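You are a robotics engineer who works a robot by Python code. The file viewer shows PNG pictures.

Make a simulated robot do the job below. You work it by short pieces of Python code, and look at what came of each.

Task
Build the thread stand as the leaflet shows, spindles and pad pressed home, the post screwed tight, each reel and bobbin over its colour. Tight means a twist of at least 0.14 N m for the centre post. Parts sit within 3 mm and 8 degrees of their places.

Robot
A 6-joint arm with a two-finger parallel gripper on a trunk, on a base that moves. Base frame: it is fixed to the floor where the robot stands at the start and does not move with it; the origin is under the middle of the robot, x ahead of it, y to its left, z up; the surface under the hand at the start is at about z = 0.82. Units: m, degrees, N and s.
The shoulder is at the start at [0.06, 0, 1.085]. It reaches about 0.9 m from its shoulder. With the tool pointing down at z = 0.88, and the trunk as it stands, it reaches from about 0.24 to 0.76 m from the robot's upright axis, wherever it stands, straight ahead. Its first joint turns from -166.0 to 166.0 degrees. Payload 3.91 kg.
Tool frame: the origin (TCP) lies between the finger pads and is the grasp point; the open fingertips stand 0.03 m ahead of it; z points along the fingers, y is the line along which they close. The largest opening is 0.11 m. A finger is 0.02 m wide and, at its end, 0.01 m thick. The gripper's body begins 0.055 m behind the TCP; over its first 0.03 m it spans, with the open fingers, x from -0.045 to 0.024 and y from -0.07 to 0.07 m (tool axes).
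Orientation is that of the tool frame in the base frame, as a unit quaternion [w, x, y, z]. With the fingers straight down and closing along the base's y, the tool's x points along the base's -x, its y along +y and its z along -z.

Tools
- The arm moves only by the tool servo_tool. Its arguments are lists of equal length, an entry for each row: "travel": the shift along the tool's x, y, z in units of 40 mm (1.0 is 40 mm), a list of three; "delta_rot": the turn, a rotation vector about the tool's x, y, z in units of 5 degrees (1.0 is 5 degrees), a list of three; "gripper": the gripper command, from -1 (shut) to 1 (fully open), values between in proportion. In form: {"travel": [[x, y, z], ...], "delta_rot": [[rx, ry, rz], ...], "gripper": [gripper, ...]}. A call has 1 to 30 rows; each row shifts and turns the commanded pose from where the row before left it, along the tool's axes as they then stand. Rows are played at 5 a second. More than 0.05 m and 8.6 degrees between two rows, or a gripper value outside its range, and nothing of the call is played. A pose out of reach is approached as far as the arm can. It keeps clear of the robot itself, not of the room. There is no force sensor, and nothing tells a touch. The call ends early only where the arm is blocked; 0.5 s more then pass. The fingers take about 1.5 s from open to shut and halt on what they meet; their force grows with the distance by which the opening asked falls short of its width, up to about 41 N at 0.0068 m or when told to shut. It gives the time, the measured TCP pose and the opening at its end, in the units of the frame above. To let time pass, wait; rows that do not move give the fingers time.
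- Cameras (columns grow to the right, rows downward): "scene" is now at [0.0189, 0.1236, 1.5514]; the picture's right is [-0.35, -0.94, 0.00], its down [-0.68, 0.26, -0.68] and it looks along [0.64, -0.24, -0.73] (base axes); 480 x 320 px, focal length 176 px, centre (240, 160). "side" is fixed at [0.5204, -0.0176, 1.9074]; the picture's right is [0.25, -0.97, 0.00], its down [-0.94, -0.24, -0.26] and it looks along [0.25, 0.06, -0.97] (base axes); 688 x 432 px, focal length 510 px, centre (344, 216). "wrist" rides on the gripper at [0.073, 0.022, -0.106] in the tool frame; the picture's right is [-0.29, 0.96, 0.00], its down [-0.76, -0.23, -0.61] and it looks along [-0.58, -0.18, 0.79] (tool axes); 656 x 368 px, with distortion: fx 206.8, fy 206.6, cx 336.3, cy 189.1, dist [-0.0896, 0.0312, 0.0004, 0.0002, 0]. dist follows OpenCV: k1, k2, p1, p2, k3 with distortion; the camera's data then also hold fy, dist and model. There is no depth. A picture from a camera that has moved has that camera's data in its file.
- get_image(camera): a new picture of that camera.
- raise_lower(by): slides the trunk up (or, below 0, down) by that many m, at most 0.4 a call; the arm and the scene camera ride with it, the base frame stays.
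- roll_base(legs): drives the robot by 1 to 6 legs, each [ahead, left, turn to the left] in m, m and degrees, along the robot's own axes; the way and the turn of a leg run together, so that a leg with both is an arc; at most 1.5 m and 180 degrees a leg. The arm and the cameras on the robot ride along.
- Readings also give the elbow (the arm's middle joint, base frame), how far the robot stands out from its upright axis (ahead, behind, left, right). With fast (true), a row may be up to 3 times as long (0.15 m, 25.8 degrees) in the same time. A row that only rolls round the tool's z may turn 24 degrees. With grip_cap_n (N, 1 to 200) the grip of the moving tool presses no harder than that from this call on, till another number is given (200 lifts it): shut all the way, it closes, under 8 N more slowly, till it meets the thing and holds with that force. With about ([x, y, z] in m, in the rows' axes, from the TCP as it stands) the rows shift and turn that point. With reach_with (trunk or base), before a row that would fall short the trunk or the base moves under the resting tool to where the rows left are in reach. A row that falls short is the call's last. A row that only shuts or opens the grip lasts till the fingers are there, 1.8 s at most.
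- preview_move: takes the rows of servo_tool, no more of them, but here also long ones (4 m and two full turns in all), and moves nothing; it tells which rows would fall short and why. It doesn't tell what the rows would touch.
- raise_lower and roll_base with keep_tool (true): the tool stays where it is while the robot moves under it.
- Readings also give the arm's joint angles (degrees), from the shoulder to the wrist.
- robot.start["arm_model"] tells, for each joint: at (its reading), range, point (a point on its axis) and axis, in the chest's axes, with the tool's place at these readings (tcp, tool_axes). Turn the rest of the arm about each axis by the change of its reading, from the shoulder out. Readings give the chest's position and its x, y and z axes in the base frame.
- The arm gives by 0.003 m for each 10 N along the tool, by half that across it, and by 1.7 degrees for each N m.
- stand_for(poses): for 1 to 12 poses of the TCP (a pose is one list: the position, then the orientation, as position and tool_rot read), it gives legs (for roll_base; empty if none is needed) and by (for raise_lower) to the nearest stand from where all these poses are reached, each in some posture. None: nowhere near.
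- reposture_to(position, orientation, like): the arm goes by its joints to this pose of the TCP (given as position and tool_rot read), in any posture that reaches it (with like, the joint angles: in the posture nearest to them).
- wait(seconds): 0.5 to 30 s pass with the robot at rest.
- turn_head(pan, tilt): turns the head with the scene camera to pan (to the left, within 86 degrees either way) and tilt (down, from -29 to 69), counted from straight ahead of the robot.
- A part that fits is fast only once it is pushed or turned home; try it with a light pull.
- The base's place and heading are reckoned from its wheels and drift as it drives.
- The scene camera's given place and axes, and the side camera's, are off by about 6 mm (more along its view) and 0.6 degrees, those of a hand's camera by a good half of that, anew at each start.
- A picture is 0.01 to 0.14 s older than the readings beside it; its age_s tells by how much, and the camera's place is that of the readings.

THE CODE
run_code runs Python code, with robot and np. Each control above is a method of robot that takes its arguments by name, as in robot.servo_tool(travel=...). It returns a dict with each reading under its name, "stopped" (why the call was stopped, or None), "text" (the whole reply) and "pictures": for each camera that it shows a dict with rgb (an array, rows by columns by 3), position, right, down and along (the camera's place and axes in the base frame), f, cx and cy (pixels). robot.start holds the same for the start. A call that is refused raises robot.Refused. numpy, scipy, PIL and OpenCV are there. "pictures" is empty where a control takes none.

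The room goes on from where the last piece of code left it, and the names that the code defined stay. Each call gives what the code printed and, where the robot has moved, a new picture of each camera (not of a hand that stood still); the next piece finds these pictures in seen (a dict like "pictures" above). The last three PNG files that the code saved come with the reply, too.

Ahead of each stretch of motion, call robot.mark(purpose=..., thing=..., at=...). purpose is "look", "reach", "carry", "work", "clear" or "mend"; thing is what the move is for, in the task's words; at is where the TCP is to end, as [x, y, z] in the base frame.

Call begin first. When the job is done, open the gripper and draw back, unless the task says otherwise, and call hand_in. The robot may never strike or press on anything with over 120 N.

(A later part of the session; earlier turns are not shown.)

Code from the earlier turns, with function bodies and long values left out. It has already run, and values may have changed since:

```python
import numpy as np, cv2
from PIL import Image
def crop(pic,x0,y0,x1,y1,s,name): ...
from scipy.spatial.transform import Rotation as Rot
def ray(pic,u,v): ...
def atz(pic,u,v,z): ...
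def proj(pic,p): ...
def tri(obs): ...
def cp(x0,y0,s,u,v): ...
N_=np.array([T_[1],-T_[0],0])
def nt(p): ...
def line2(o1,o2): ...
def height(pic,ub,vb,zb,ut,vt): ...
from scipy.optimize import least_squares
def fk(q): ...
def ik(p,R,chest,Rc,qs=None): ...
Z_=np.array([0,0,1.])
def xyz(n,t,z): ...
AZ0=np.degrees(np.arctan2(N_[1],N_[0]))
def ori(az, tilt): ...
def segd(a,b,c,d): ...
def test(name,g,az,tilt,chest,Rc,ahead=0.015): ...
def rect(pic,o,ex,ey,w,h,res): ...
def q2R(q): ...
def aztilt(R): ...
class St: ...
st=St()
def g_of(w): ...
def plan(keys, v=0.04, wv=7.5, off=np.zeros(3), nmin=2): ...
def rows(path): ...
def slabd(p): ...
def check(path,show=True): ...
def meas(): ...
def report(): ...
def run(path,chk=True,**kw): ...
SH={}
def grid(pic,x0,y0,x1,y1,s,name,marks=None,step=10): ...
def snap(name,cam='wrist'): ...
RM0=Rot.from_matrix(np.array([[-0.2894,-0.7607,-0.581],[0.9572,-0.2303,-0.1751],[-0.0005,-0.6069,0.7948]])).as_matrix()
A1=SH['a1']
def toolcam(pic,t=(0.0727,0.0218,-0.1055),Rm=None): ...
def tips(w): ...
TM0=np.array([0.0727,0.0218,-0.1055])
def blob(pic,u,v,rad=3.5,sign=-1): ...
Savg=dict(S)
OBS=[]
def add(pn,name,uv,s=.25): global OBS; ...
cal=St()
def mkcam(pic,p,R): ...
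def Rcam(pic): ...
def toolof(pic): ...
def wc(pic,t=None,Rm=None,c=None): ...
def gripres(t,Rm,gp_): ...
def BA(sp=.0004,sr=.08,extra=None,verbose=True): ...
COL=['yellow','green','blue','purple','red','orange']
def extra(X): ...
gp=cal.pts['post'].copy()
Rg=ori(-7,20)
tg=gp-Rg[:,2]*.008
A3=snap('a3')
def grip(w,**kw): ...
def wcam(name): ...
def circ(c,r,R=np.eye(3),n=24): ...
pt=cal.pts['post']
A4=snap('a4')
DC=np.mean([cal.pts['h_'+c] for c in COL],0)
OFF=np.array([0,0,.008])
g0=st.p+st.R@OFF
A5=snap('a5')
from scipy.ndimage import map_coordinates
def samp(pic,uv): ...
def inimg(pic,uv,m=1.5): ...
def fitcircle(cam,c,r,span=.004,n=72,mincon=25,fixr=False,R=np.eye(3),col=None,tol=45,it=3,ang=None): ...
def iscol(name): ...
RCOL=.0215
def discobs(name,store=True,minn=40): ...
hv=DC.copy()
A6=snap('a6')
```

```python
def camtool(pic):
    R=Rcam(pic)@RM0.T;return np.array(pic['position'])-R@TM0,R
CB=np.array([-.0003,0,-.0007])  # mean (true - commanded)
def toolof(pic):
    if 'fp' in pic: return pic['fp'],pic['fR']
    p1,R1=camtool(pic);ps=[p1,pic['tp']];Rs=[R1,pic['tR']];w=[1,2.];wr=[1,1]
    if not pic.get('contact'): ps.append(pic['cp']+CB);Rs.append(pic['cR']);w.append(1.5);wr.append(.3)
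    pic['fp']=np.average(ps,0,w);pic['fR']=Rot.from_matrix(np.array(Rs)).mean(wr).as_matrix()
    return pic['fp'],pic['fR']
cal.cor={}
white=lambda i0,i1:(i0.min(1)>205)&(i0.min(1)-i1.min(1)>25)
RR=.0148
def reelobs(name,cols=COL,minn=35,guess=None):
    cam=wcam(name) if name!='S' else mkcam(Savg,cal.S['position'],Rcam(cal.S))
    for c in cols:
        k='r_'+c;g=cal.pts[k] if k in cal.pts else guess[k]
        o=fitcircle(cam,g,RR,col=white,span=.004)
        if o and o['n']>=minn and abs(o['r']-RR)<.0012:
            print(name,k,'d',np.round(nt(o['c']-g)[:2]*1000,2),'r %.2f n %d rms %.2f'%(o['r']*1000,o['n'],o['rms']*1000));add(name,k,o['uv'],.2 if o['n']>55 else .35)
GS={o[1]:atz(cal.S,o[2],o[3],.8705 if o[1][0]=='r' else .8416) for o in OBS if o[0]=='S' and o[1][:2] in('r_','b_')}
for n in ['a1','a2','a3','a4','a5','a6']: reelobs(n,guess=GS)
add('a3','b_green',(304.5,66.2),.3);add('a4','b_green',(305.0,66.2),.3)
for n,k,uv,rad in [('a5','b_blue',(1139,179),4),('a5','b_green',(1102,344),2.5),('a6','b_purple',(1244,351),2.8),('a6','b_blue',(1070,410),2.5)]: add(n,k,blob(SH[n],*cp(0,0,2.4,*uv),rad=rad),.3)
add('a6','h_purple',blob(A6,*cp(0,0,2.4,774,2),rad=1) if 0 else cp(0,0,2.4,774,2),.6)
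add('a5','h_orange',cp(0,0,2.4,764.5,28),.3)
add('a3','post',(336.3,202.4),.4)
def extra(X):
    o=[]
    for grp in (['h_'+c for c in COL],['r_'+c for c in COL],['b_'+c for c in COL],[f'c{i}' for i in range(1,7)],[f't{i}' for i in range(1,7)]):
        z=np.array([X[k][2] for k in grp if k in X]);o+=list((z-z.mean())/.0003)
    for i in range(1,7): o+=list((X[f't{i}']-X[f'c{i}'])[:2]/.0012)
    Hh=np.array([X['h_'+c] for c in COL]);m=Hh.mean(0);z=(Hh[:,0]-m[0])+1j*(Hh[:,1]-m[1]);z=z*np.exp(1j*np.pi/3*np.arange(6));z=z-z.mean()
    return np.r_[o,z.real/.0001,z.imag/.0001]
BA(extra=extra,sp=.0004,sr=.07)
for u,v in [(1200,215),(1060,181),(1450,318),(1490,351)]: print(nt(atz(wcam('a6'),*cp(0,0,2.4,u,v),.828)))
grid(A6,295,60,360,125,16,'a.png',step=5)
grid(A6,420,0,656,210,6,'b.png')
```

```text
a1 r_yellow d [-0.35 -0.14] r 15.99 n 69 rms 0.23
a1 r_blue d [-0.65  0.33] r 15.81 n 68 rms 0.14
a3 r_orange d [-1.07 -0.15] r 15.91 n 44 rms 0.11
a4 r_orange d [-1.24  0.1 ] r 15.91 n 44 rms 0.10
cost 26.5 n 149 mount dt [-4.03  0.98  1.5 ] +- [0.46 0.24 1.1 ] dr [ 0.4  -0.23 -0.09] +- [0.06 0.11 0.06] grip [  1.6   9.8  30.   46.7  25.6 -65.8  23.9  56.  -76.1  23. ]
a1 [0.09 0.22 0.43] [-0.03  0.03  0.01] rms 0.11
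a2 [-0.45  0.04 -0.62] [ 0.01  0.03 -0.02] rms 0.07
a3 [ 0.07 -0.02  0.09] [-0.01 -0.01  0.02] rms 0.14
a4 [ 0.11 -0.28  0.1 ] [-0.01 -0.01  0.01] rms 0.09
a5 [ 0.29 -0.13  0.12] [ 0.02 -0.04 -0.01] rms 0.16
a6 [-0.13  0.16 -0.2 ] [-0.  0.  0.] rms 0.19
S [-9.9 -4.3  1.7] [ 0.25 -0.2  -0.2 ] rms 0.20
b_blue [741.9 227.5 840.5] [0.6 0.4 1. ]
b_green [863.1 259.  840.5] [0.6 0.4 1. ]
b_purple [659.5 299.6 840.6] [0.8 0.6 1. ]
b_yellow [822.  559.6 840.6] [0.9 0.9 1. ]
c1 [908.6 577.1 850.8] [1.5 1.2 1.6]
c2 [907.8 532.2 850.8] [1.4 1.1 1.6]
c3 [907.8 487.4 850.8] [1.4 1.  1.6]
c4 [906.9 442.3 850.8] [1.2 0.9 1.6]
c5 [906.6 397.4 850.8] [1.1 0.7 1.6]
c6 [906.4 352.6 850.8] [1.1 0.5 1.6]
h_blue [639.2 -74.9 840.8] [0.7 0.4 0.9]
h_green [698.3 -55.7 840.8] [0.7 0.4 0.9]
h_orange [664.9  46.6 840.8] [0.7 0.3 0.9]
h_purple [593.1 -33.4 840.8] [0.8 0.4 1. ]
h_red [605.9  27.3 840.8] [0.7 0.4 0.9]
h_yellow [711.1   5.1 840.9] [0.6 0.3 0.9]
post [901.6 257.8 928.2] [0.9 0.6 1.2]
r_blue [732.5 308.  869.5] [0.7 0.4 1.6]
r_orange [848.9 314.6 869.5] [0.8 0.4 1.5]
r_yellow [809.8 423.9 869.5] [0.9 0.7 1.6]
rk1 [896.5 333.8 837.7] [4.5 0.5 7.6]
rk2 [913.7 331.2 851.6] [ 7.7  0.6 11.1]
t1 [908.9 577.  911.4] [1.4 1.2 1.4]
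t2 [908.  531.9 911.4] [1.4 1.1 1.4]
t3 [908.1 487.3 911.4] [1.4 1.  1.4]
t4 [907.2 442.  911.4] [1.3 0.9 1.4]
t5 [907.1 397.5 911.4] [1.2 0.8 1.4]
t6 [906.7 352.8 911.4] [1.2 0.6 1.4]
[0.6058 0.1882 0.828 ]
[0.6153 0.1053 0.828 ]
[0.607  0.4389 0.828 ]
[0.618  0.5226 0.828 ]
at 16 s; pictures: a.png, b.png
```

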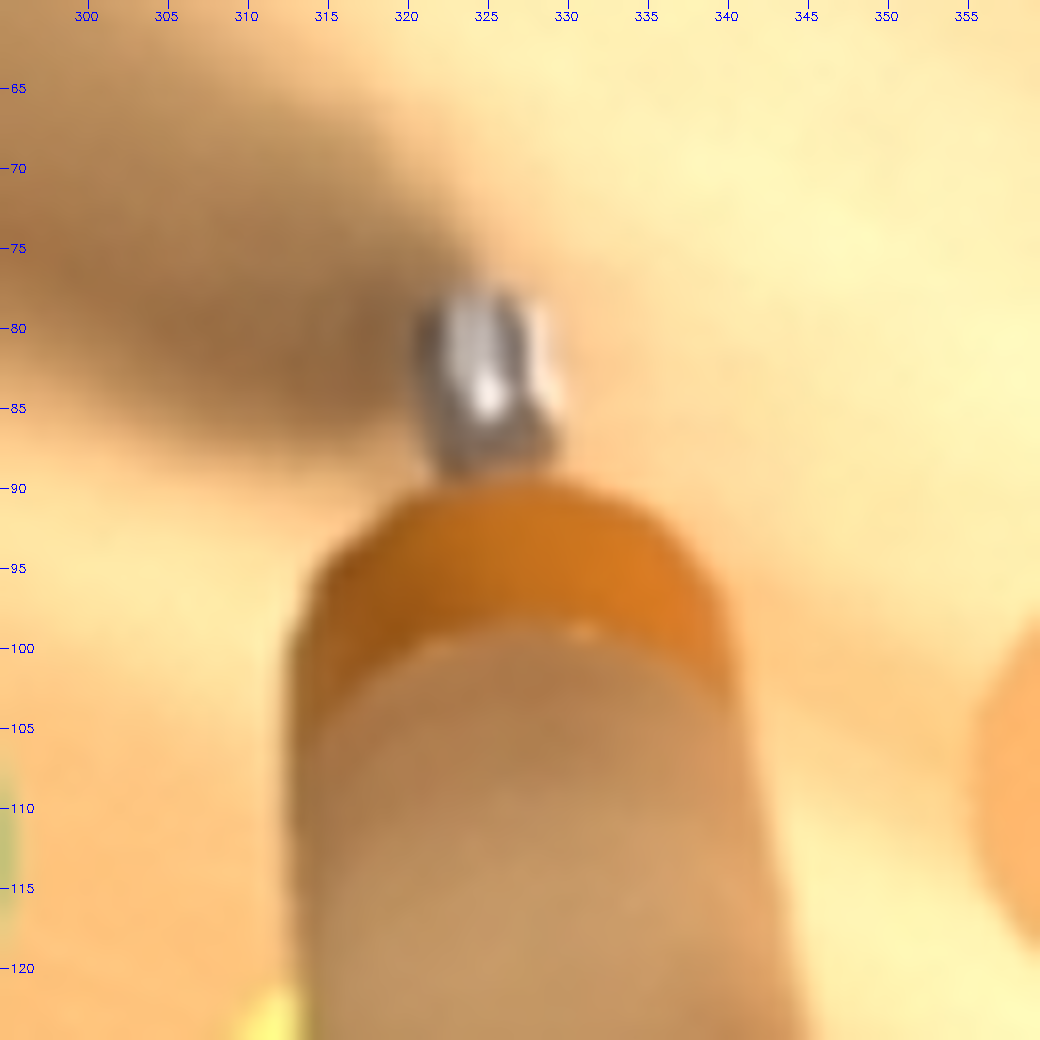

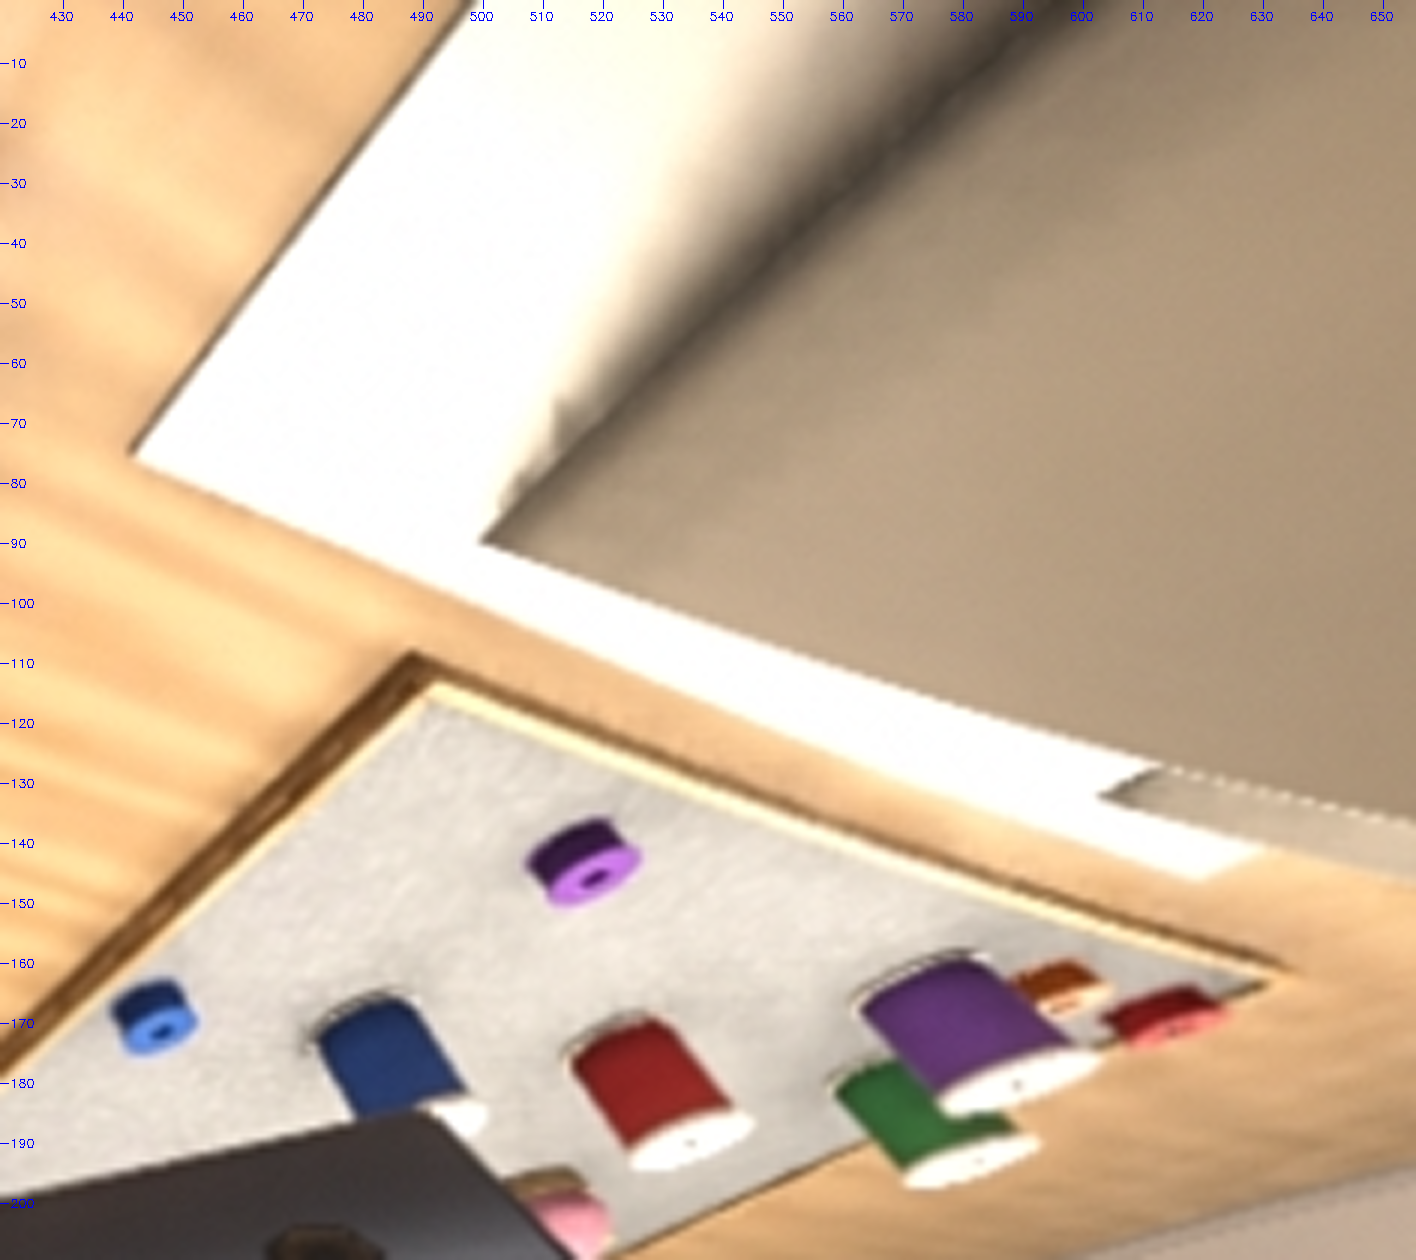

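```python
LT=(xyz(.578,.105,1.086),xyz(.578,.526,1.086))
def slabd(p):
    q=nt(p);a=np.array([.426,.828]);b=np.array([.578,1.086]);x=q[[0,2]]
    u=np.clip((x-a)@(b-a)/((b-a)@(b-a)),0,1);dt=max(0,.105-q[1],q[1]-.526)
    d=np.hypot(np.linalg.norm(x-a-u*(b-a)),dt)
    for ts in(.188,.439):
        nb=.606-(q[2]-.828)*(.03/.25)
        if q[2]<1.08: d=min(d,np.hypot(max(0,q[0]-nb),q[1]-ts))
    return d
def tool(name):
    p,R=toolof(SH[name]);c=cal.cor.get(name)
    if c is not None: p=p+c[:3];R=Rot.from_rotvec(c[3:]).as_matrix()@R
    return p,R
p4,R4=tool('a4');p6,R6=tool('a6')
topT=R4.T@(cal.pts['post']-p4);axT=R4.T@Z_;print('top in tool',topT*1000,axT)
top6=p6+R6@topT;ax6=R6@axT;print('axis now',nt(ax6),nt(top6)*1000)
cam=wcam('a6');DC=np.mean([cal.pts['h_'+c] for c in COL],0);print('DC',nt(DC)*1000)
a0=AZ0+35+180
for L in(.096,.098,.1,.102):
    o=fitcircle(cam,top6-ax6*L,.012,span=.003,ang=(a0-95,a0+75),n=40);print(L,nt(o['c']-(top6-ax6*L))*1000,o['r'],o['n'],o['rms'],nt(o['c'])*1000)
grid(A6,295,60,360,125,16,'a.png',proj(cam,np.vstack([circ(DC,.004),circ(DC+[0,0,.01],.003,n=12),circ(top6-ax6*.1,.012)])),step=5)
grid(A5,225,0,265,25,20,'b.png',proj(wcam('a5'),np.vstack([circ(DC,.004),circ(DC+[0,0,.01],.003,n=12)])),step=5)
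grid(A1,105,60,145,90,20,'c.png',proj(wcam('a1'),np.vstack([circ(DC,.004),circ(DC+[0,0,.01],.003,n=12)])),step=5)
```

```text
top in tool [ -7.5007   0.1347 -13.8682] [-0.3413  0.0012 -0.94  ]
axis now [ 0.0012 -0.0022  1.    ] [651.9885 -15.1335 974.0254]
DC [652.0968 -14.1781 840.8031]
0.096 [-1.3649 -0.3297  0.    ] 0.011783739974956133 40 9.65651712182299e-05 [650.5062 -15.2521 878.0257]
0.098 [-0.1354  0.1863  0.    ] 0.011934846110672399 40 9.750669188979876e-05 [651.7333 -14.7317 876.0257]
0.1 [1.0963 0.7035 0.    ] 0.012087517868931488 40 9.848365229738714e-05 [652.9625 -14.2101 874.0257]
0.102 [2.3257 1.2197 0.    ] 0.012239007668110776 40 9.945312149168333e-05 [654.1895 -13.6896 872.0257]
at 16 s; pictures: a.png, b.png, c.png
```

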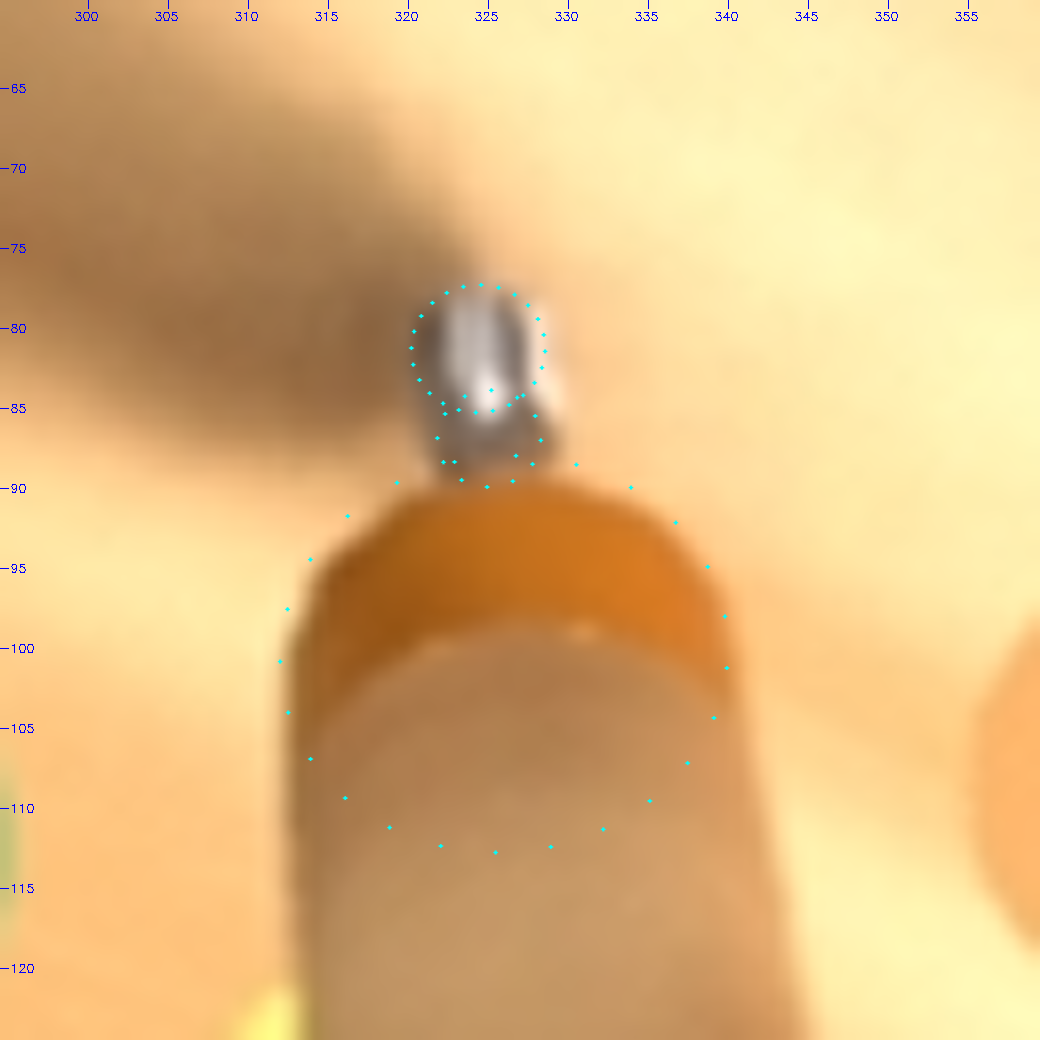

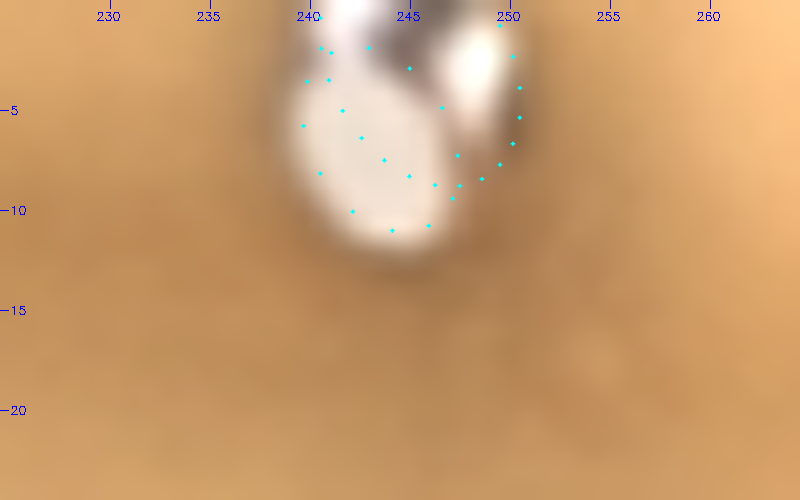

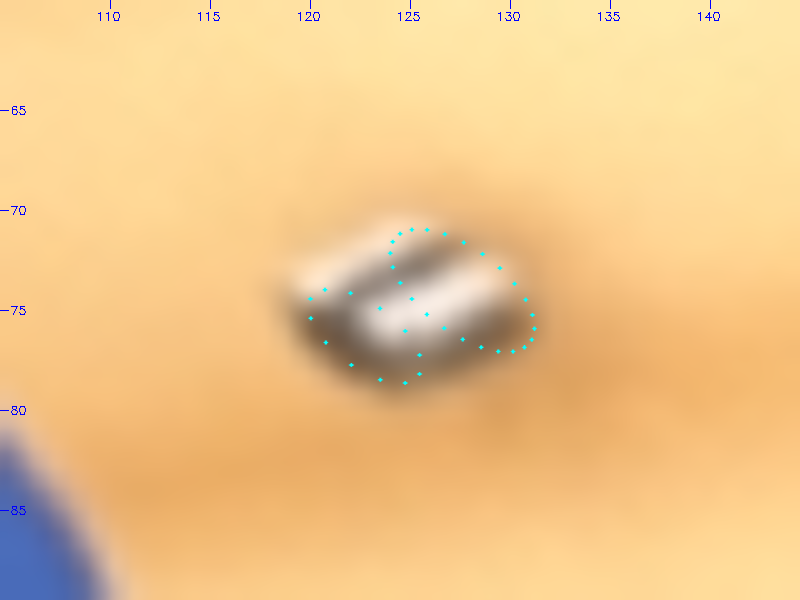

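```python
PL=.0983
footT=topT-axT*PL
foot6=np.array(xyz(.6519,-.0147,.8757))
def cmdpt(off): return st.p+st.R@off
print('true-cmd',nt(p6-st.p)*1000, nt(foot6-cmdpt(footT))*1000)
tg=cmdpt(footT)+(np.r_[DC[:2],.8465]-foot6)
robot.mark(purpose="carry",thing="centre post",at=(tg-st.R@footT).tolist())
run(plan([(tg+[0,0,.008],35,20,0),(tg,35,20,0)],off=footT,v=.008))
A7=snap('a7');A7['contact']=True
def locate(name,sp=.0015,sr=.12,show=True,minn=25):
    # tool pose from the disc's colour spots
    pic=SH[name];cal.cor.pop(name,None)
    for it in range(2):
        cam=wcam(name);ob={}
        for c in COL:
            o=fitcircle(cam,cal.pts['h_'+c],.02128,col=iscol(c),mincon=20,fixr=True)
            if o and o['n']>=minn: ob[c]=o
        X=np.array([cal.pts['h_'+c] for c in ob]);U=np.array([o['uv'] for o in ob.values()]);s=np.array([.12 if o['n']>55 else .25 for o in ob.values()])
        f=lambda c:np.r_[((np.atleast_2d(proj(wc(pic,c=c),X))-U)/s[:,None]).ravel(),c[:3]/sp,c[3:]/np.radians(sr)]
        r=least_squares(f,np.zeros(6),x_scale=1e-3,loss='soft_l1',f_scale=2);cal.cor[name]=r.x
    p,R=tool(name);pic['disc']=ob
    if show: print(name,'spots',{c[0]:o['n'] for c,o in ob.items()},'cost %.1f'%r.cost,'corr',np.round(nt(r.x[:3])*1000,2),np.round(np.degrees(r.x[3:]),2),'true-cmd',np.round(nt(p-pic['cp'])*1000,2),'true-read',np.round(nt(p-pic['tp'])*1000,2))
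    return p,R
p7,R7=locate('a7');print('foot',nt(p7+R7@footT-DC)*1000)
grid(A7,280,60,400,230,6,'a.png',proj(wcam('a7'),circ(DC,.012)))
```

```text
true-cmd [-0.6482 -0.0423 -1.0885] [-0.8313  0.4037 -1.1149]
{'rows': 7.0, 'ikerr': 0.0, 'fore': 0.144, 'wrist': 0.151, 'hand': 0.069, 'q4': 56.006, 'q7': 90.33, 'reach': 0.59}
t 18.2 stop None ntz [ 0.6498 -0.0174  0.9308] az/tilt/roll [34.84 20.   -0.1 ] meas-cmd mm [-1.19 -1.46  0.48] w 0.0237 q [42.5, 65.6, 0.0, 56.1, 23.7, 56.2, -90.5] chest z 1.147
a7 cam in read tool [  72.69   22.51 -104.82] in cmd tool [  74.18   22.4  -105.84] rot vs cmd [-0.01 -0.06  0.06] vs read [-0.15 -0.06 -0.06]
a7 spots {'g': 47, 'b': 72, 'p': 42, 'r': 72, 'o': 67} cost 2.3 corr [-0.33  0.92 -0.92] [ 0.03 -0.04  0.15] true-cmd [-1.62 -0.18 -0.63] true-read [-0.43  1.28 -1.12]
foot [-0.6838 -0.5574  6.1817]
at 18 s; pictures: scene, wrist, side, a.png
```

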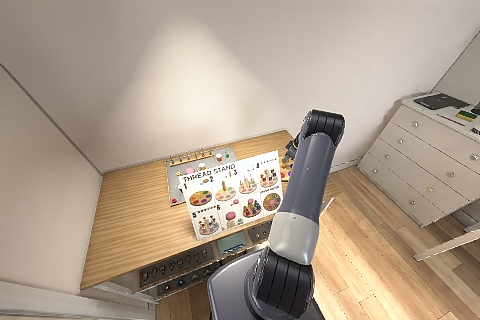

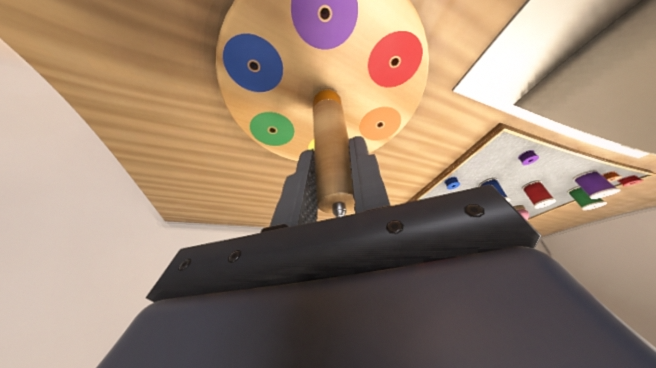

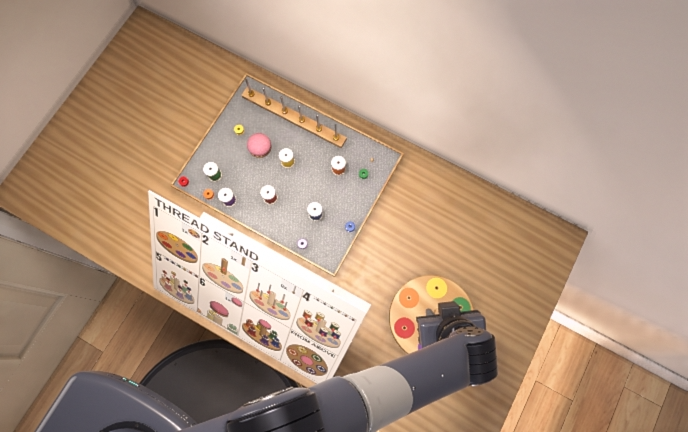

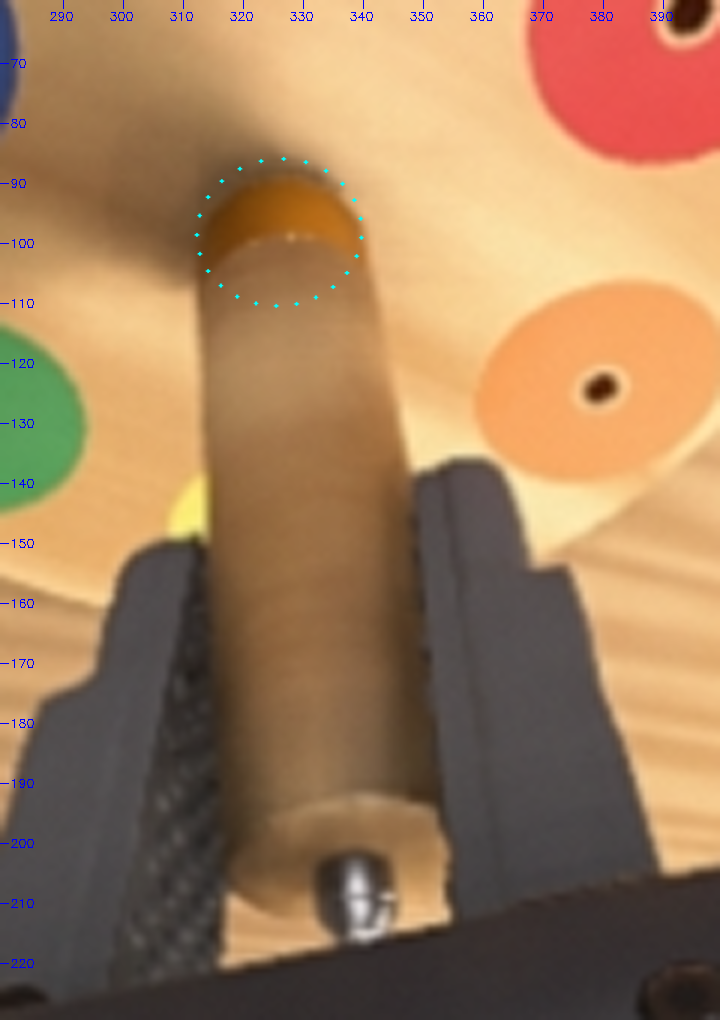

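```python
tg=cmdpt(footT)+xyz(.0005,.0003,-.003)
robot.mark(purpose="work",thing="centre post",at=(tg-st.R@footT).tolist())
run(plan([(tg,35,20,0)],off=footT,v=.003))
A8=snap('a8');A8['contact']=True
p8,R8=locate('a8');print('foot',nt(p8+R8@footT-DC)*1000)
grid(A8,280,60,400,230,6,'a.png',proj(wcam('a8'),circ(DC,.012)))
```

```text
{'rows': 3.0, 'ikerr': 0.0, 'fore': 0.142, 'wrist': 0.154, 'hand': 0.078, 'q4': 55.704, 'q7': 90.373, 'reach': 0.591}
t 18.9 stop None ntz [ 0.6498 -0.0174  0.9308] az/tilt/roll [34.84 20.   -0.1 ] meas-cmd mm [-1.69 -1.76  3.48] w 0.0237 q [42.5, 65.6, 0.0, 56.1, 23.7, 56.2, -90.5] chest z 1.147
a8 cam in read tool [  72.73   22.51 -104.73] in cmd tool [  73.74   22.45 -108.76] rot vs cmd [ 0.01 -0.06  0.05] vs read [-0.14 -0.07 -0.07]
a8 spots {'g': 48, 'b': 72, 'p': 38, 'r': 50, 'o': 46} cost 1.6 corr [-0.4   0.99 -0.82] [-0.   -0.02  0.14] true-cmd [-2.19 -0.42  2.44] true-read [-0.5   1.34 -1.04]
foot [-0.7554 -0.5471  6.2558]
at 19 s; pictures: scene, wrist, side, a.png
```

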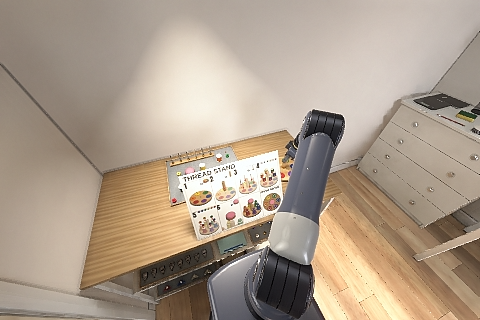

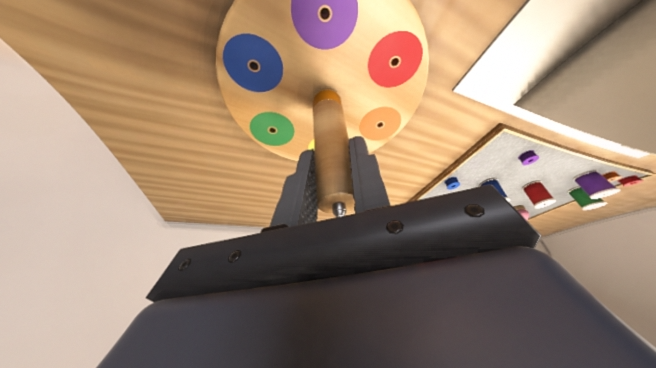

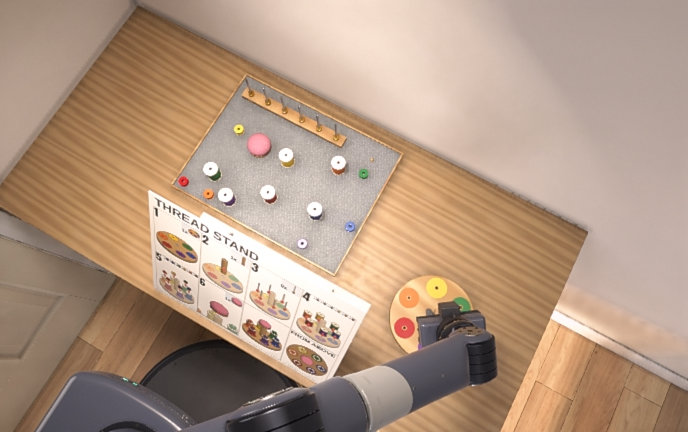

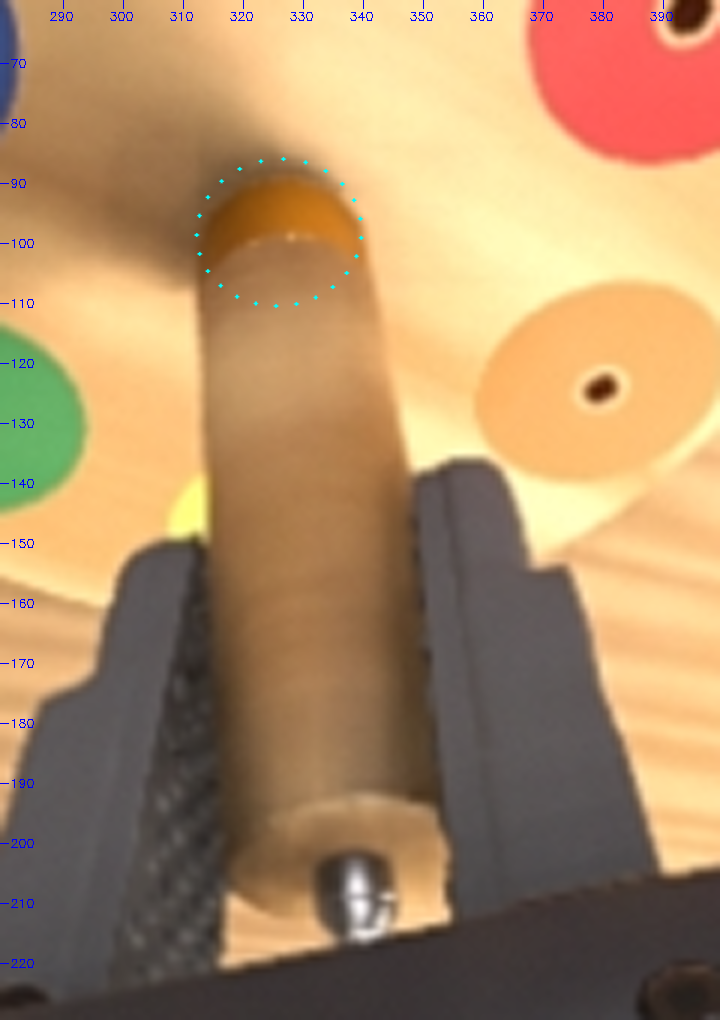

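```python
c0=cmdpt(footT);print(nt(c0-DC)*1000)
c1=np.r_[DC[:2],c0[2]]+xyz(.0004,.0002,0)
path=plan([(c1,-40,20,0),(c1-[0,0,.0003],-125,20,0)],off=footT,wv=7)
c=check(path)
robot.mark(purpose="work",thing="centre post",at=path[-1][0].tolist())
run(path,grip_cap_n=20)
A9=snap('a9');A9['contact']=True
p9,R9=locate('a9');print('foot',nt(p9+R9@footT-DC)*1000)
grid(A9,280,60,400,230,6,'a.png',proj(wcam('a9'),circ(DC,.012)))
```

```text
[ 1.3313 -0.1037  3.8118]
{'rows': 26.0, 'ikerr': 0.0, 'fore': 0.071, 'wrist': 0.075, 'hand': 0.029, 'q4': 48.577, 'q7': 105.738, 'reach': 0.613}
{'rows': 26.0, 'ikerr': 0.0, 'fore': 0.071, 'wrist': 0.075, 'hand': 0.029, 'q4': 48.577, 'q7': 105.738, 'reach': 0.613}
t 24.4 stop None ntz [ 0.6548 -0.0106  0.9281] az/tilt/roll [-124.71   20.08    0.13] meas-cmd mm [0.9  1.44 1.08] w 0.0242 q [28.7, 68.9, 0.0, 49.0, -22.0, 65.8, 105.8] chest z 1.1463
a9 cam in read tool [  72.16   21.77 -106.5 ] in cmd tool [  73.62   20.98 -108.08] rot vs cmd [-0.13 -0.19 -0.18] vs read [ 0.09 -0.11  0.05]
a9 spots {'y': 46, 'g': 60, 'b': 43, 'p': 31, 'r': 72, 'o': 60} cost 3.4 corr [-0.99 -0.71  0.41] [-0.01  0.03  0.2 ] true-cmd [-0.21  0.71  1.94] true-read [-1.11 -0.73  0.85]
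foot [0.1767 0.636  5.4543]
at 24 s; pictures: scene, wrist, side, a.png
```

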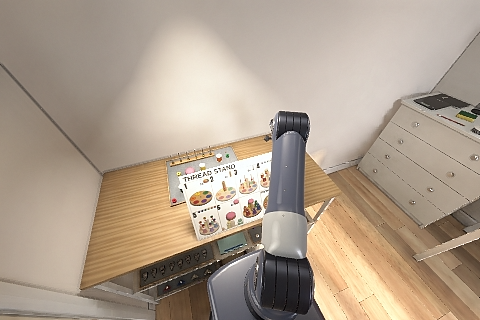

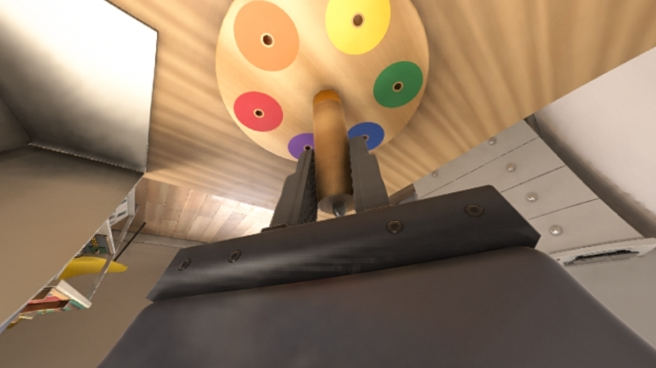

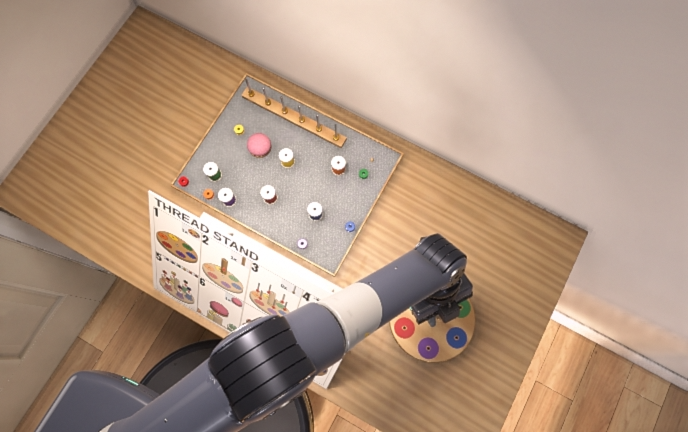

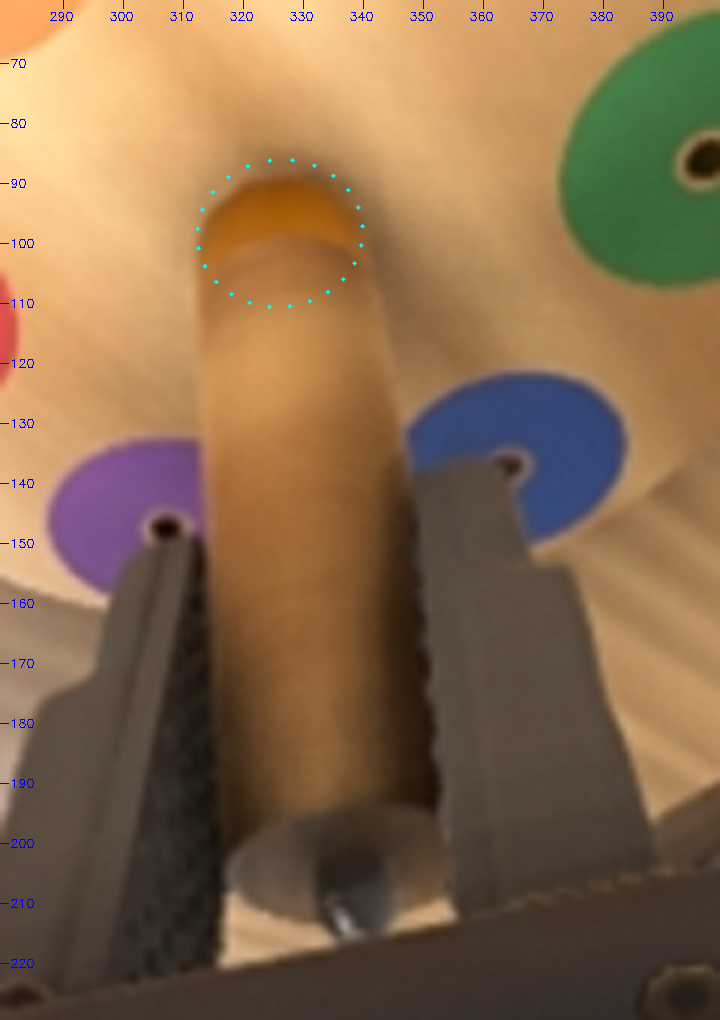

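```python
def rows(path):
    p,R=st.p,st.R;tr=[];dr=[];g=[]
    for (pp,az,tl,w) in path:
        RR=ori(az,tl);tr.append(np.round(R.T@(pp-p)/.04,7).tolist());dr.append(np.round(np.degrees(Rot.from_matrix(R.T@RR).as_rotvec())/5,7).tolist());g.append(g_of(w));p,R=pp,RR
    return dict(travel=tr,delta_rot=dr,gripper=g)
def rollpath(p,a0,a1,w,vmax=22,v0=0):
    tot=abs(a1-a0);n=int(np.ceil(tot/vmax+(2 if v0==0 else 1.5)));t=np.arange(n)+.5
    vel=np.minimum(1,np.minimum(t/2+v0/vmax,(n-t)/2));u=np.cumsum(vel)/vel.sum()
    ws=w if np.ndim(w) else [w]*n
    return [(p.copy(),a0+(a1-a0)*x,0,ws[min(i,len(ws)-1)]) for i,x in enumerate(u)]
robot.mark(purpose="work",thing="centre post",at=(np.r_[DC[:2],.931]).tolist())
grip(.05)
PC=np.r_[DC[:2],.931]+xyz(.0004,0,0)
g0=cmdpt(OFF);g1=PC-[0,0,.008];path=[]
for i,(u,a) in enumerate([(.1,-123),(.3,-118),(.55,-111.5),(.8,-105),(1,-98)]):
    tl=20*(1-u);path.append((g0+(g1-g0)*u-ori(a,tl)@OFF,a,tl,.05))
path+=rollpath(path[-1][0],-98,128,.05,v0=8)
print(robot.preview_move(**rows(path))['text'])
run(path)
B1=snap('b1');p,R=locate('b1');print('tcp-DC',nt(p-DC)*1000,'tip',nt(p+R@[0,0,.02]-DC)*1000)
grid(B1,240,40,440,240,5,'a.png',proj(wcam('b1'),np.vstack([circ(DC+[0,0,.0054],.012),circ(DC+[0,0,.0054+PL],.012)])))
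```

```text
t 25.1 stop None ntz [ 0.6523 -0.0117  0.925 ] az/tilt/roll [-124.84   20.05    0.05] meas-cmd mm [-1.59  0.28 -2.02] w 0.0498 q [28.8, 69.0, 0.0, 49.5, -22.1, 65.3, 105.9] chest z 1.1474
every row is in reach
{'rows': 17.0, 'ikerr': 0.0, 'fore': 0.093, 'wrist': 0.125, 'hand': 0.053, 'q4': 49.731, 'q7': 163.787, 'reach': 0.61}
t 28.9 stop None ntz [ 0.652  -0.0135  0.9295] az/tilt/roll [128.21   0.16  -0.03] meas-cmd mm [-0.52  0.72 -1.5 ] w 0.0498 q [35.7, 67.1, 0.0, 50.2, 0.0, 62.7, -163.9] chest z 1.1475
b1 cam in read tool [  72.75   21.92 -105.21] in cmd tool [  72.24   21.68 -103.5 ] rot vs cmd [ 0.09 -0.08  0.03] vs read [0.06 0.08 0.24]
b1 spots {'y': 72, 'g': 72, 'b': 72, 'p': 53, 'r': 28} cost 2.1 corr [-1.81  0.59 -0.53] [0.01 0.02 0.1 ] true-cmd [-2.16  1.03 -1.85] true-read [-1.65  0.31 -0.35]
tcp-DC [-1.7627  1.0324 88.35  ] tip [-1.7787  1.0739 68.3501]
at 29 s; pictures: scene, wrist, side, a.png
```

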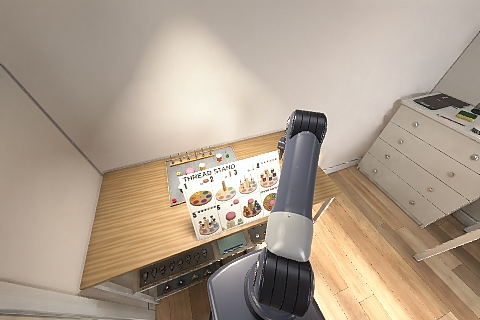

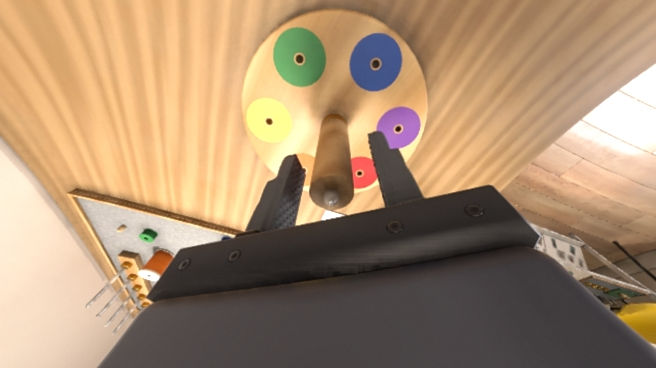

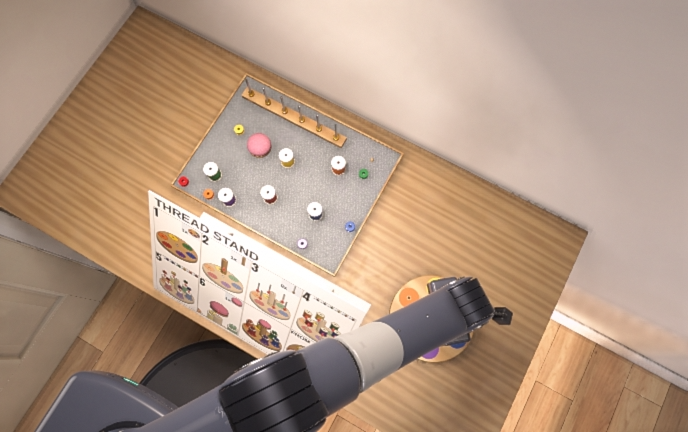

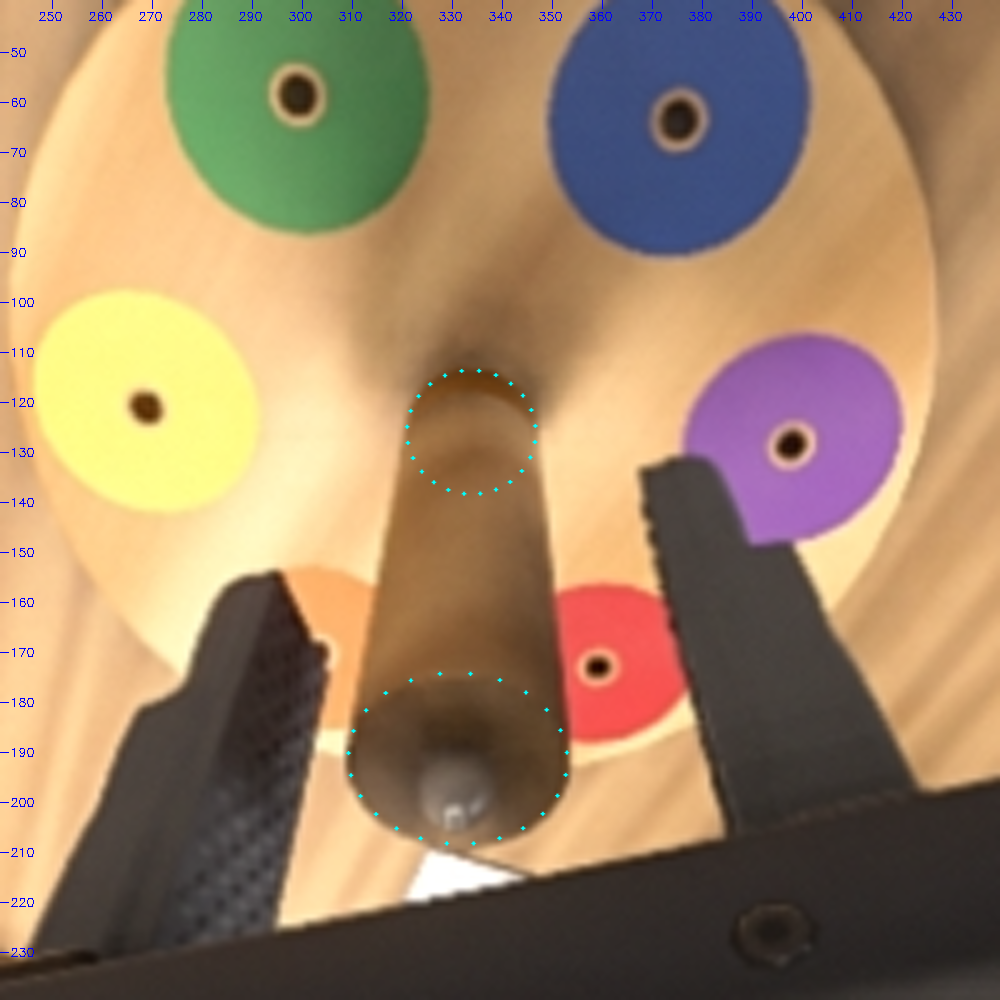

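```python
def sidecam(pic): return mkcam(pic,cal.S['position'],Rcam(cal.S))
def discside(pic):
    for c in COL:
        a=fitcircle(sidecam(Savg),cal.pts['h_'+c],.02128,col=iscol(c),mincon=20,fixr=True);b=fitcircle(sidecam(pic),cal.pts['h_'+c],.02128,col=iscol(c),mincon=20,fixr=True)
        if a and b and b['n']>30: print(c,np.round(nt(b['c']-a['c'])*1000,2),a['n'],b['n'])
discside(seen['side'])
for n in ['a7','a9','b1']:
    for c,o in SH[n]['disc'].items():
        if o['n']>40: add(n,'h_'+c,o['uv'],.12 if o['n']>55 else .25)
BA(extra=extra,sp=.0004,sr=.07)
DC=np.mean([cal.pts['h_'+c] for c in COL],0);print('DC',nt(DC)*1000)
def stats(names):
    for n in names:
        p,R=tool(n);pic=SH[n];rv=lambda A:np.round(np.degrees(nt(Rot.from_matrix(R@A.T).as_rotvec())),2)
        print(n,'cmd',np.round(nt(p-pic['cp'])*1000,1),rv(pic['cR']),'read',np.round(nt(p-pic['tp'])*1000,1),rv(pic['tR']),'cam',np.round(nt(p-camtool(pic)[0])*1000,1),rv(camtool(pic)[1]))
stats(['a1','a2','a3','a4','a5','a6','a7','a9','b1'])
p,R=tool('b1');print('tcp-DC',nt(p-DC)*1000)
```

```text
orange [-0.05 -0.04  0.  ] 72 48
cost 37.2 n 177 mount dt [-4.36  0.78  2.59] +- [0.33 0.21 0.65] dr [ 0.39 -0.29 -0.13] +- [0.05 0.09 0.06] grip [  1.3   9.7  30.   46.4  25.4 -65.   23.8  55.7 -75.2  22.9]
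a1 [0.12 0.24 0.51] [-0.06  0.04 -0.03] rms 0.11
a2 [-0.48  0.02 -0.61] [ 0.02  0.03 -0.02] rms 0.07
a3 [ 0.11 -0.03  0.15] [-0.01 -0.01  0.02] rms 0.14
a4 [ 0.15 -0.3   0.14] [-0.01 -0.01  0.01] rms 0.10
a5 [ 0.27 -0.27  0.18] [ 0.01 -0.04 -0.03] rms 0.17
a6 [-0.07 -0.22 -0.15] [-0.02  0.   -0.04] rms 0.16
a7 [-0.    0.59 -0.69] [0.01 0.   0.06] rms 0.08
a9 [ 0.34 -0.22  0.44] [-0.   -0.01  0.07] rms 0.11
b1 [-0.56  0.28 -0.12] [0.01 0.03 0.01] rms 0.04
S [-9.5 -3.4  0.1] [ 0.19 -0.23 -0.21] rms 0.20
b_blue [742.7 227.3 840.1] [0.4 0.3 0.8]
b_green [863.8 258.8 840.1] [0.4 0.3 0.9]
b_purple [660.4 299.3 840.1] [0.5 0.5 0.9]
b_yellow [822.7 558.9 840.1] [0.7 0.7 0.9]
c1 [909.2 576.5 850.3] [1.4 1.1 1.5]
c2 [908.4 531.7 850.3] [1.4 1.  1.5]
c3 [908.5 486.9 850.3] [1.3 0.9 1.5]
c4 [907.5 441.9 850.3] [1.1 0.8 1.5]
c5 [907.2 397.1 850.3] [1.1 0.6 1.5]
c6 [907.1 352.3 850.3] [1.  0.4 1.5]
h_blue [640.1 -74.9 840.2] [0.3 0.3 0.7]
h_green [699.1 -55.7 840.2] [0.2 0.2 0.7]
h_orange [665.9  46.5 840.2] [0.2 0.2 0.7]
h_purple [594.1 -33.3 840.2] [0.3 0.3 0.7]
h_red [606.9  27.4 840.2] [0.3 0.2 0.7]
h_yellow [712.    5.  840.5] [0.2 0.2 0.7]
post [902.4 257.5 927.5] [0.8 0.5 1. ]
r_blue [733.3 307.8 869. ] [0.5 0.3 1.4]
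r_orange [849.7 314.3 868.9] [0.6 0.3 1.4]
r_yellow [810.5 423.5 869. ] [0.7 0.6 1.4]
rk1 [896.9 333.5 837.7] [4.4 0.4 7.5]
rk2 [913.7 330.8 852. ] [ 7.7  0.5 10.9]
t1 [909.5 576.4 910.9] [1.4 1.1 1.3]
t2 [908.6 531.4 910.9] [1.3 1.  1.3]
t3 [908.7 486.9 910.8] [1.3 0.9 1.3]
t4 [907.8 441.6 910.8] [1.2 0.8 1.3]
t5 [907.7 397.1 910.9] [1.2 0.7 1.3]
t6 [907.3 352.5 910.8] [1.1 0.6 1.3]
DC [653.0092 -14.1591 840.2596]
a1 cmd [-0.2 -0.2 -0.9] [-0.17  0.1   0.11] read [0.1 0.3 1.1] [-0.08  0.01 -0.04] cam [0.1 0.8 0.3] [-0.02  0.01 -0.07]
a2 cmd [-0.3  0.6 -1.7] [ 0.09  0.26 -0.02] read [-0.4 -0.4 -0.6] [-0.02 -0.05 -0.12] cam [-1.2 -0.5 -0.1] [0.   0.05 0.07]
a3 cmd [-0.2  0.3 -0.7] [-0.08  0.26 -0.  ] read [ 0.4 -0.5  0.2] [-0.07 -0.04 -0.08] cam [-0.3  0.4  0.3] [ 0.07 -0.07  0.12]
a4 cmd [-0.5 -0.2 -0.8] [ 0.07  0.04 -0.02] read [ 0.4 -0.5  0.2] [-0.06 -0.05 -0.02] cam [0.5 0.1 0.4] [0.02 0.02 0.04]
a5 cmd [-0.  -0.8 -0.2] [ 0.    0.08 -0.31] read [ 0.4  0.3 -0. ] [ 0.04 -0.1  -0.02] cam [ 0.3 -0.5  0.1] [ 0.01 -0.01  0.05]
a6 cmd [-0.5 -0.4 -1. ] [0.14 0.14 0.04] read [-0.   0.2 -1. ] [-0.   -0.03 -0.08] cam [ 0.3 -0.9  1.9] [-0.08 -0.01 -0.02]
a7 cmd [-1.4 -0.5 -0.4] [-0.   -0.04 -0.05] read [-0.3  0.9 -0.9] [0.08 0.01 0.11] cam [ 0.1 -0.1 -0.3] [-0.06 -0.01  0.  ]
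a9 cmd [1.2 1.3 2. ] [-0.16 -0.01  0.32] read [ 0.3 -0.1  0.9] [-0.02  0.05  0.03] cam [ 0.6 -0.1 -0.5] [ 0.03 -0.07  0.11]
b1 cmd [-1.   0.6 -1.4] [0.12 0.05 0.09] read [-0.4 -0.1  0.1] [-0.02 -0.02 -0.12] cam [-0.9 -0.1  0.4] [0.   0.07 0.12]
tcp-DC [-1.4757  0.563  89.3077]
at 29 s; pictures: none, as the robot has not moved
```

```python
PC=st.p+xyz(.0012,-.0005,0)
robot.mark(purpose="work",thing="centre post",at=(PC-[0,0,.003]).tolist())
def stroke(a1=-200,press=.003,vmax=20):
    a0=st.az
    path=[(PC.copy(),a0,0,.036),(PC.copy(),a0,0,0)]+[(PC-[0,0,press],a0,0,0)]+rollpath(PC-[0,0,press],a0,a1,0,vmax=vmax)
    run(path,chk=False)
check(rollpath(PC-[0,0,.003],128,-200,0.03))
stroke()
B2=snap('b2');B2['contact']=True;p,R=locate('b2');print('tcp-DC',nt(p-DC)*1000)
def postview(n,h): 
    return grid(SH[n],270,90,400,230,5,None,proj(wcam(n),np.vstack([circ(DC+[0,0,h],.012),circ(DC+[0,0,h+PL],.012)])))
def posth(n):
    cam=wcam(n);az=aztilt(tool(n)[1])[0];a0=AZ0+az+180;out=[]
    for h in np.arange(-.002,.008,.002):
        o=fitcircle(cam,DC+[0,0,h+PL],.012,span=.002,ang=(a0+140,a0+235),n=30,fixr=True,mincon=15)
        if o: out.append((h*1000,*np.round(nt(o['c']-DC)[:2]*1000,2),o['n']))
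    print(n,np.array(out))
posth('b1');posth('b2')
Image.fromarray(np.hstack([postview('b1',.0054),postview('b2',.0036)])).save('a.png')
```

```text
{'rows': 17.0, 'ikerr': 0.0, 'fore': 0.115, 'wrist': 0.142, 'hand': 0.054, 'q4': 49.509, 'q7': 164.256, 'reach': 0.611}
t 34.7 stop None ntz [ 0.6532 -0.0139  0.93  ] az/tilt/roll [160.31   0.     0.  ] meas-cmd mm [-0.48  0.82  2.  ] w 0.0242 q [35.7, 67.4, 0.0, 49.8, 0.0, 62.8, 163.9] chest z 1.1475
b2 cam in read tool [  72.92   21.06 -104.  ] in cmd tool [  72.31   20.06 -106.  ] rot vs cmd [ 0.03 -0.06 -0.25] vs read [ 0.03 -0.06  0.05]
b2 spots {'y': 72, 'g': 72, 'b': 72, 'p': 46, 'o': 63} cost 1.7 corr [-0.82 -0.34 -0.59] [0.01 0.01 0.12] true-cmd [-1.16  0.73  0.94] true-read [-0.68 -0.08 -1.06]
tcp-DC [-0.4676  0.2136 88.6757]
b1 [[-2.    0.17  0.26 15.  ]
 [ 0.   -1.76 -1.69 11.  ]
 [ 2.   -1.84  1.82 18.  ]
 [ 4.   -0.94  1.67 23.  ]
 [ 6.   -0.17 -0.02 23.  ]]
b2 [[-2.   -1.41  0.99 12.  ]
 [ 0.   -0.12 -0.06 11.  ]
 [ 2.   -2.18  1.54 30.  ]
 [ 4.   -0.63  0.44 30.  ]
 [ 6.    0.93 -0.64 29.  ]]
at 35 s; pictures: scene, wrist, side, a.png
```

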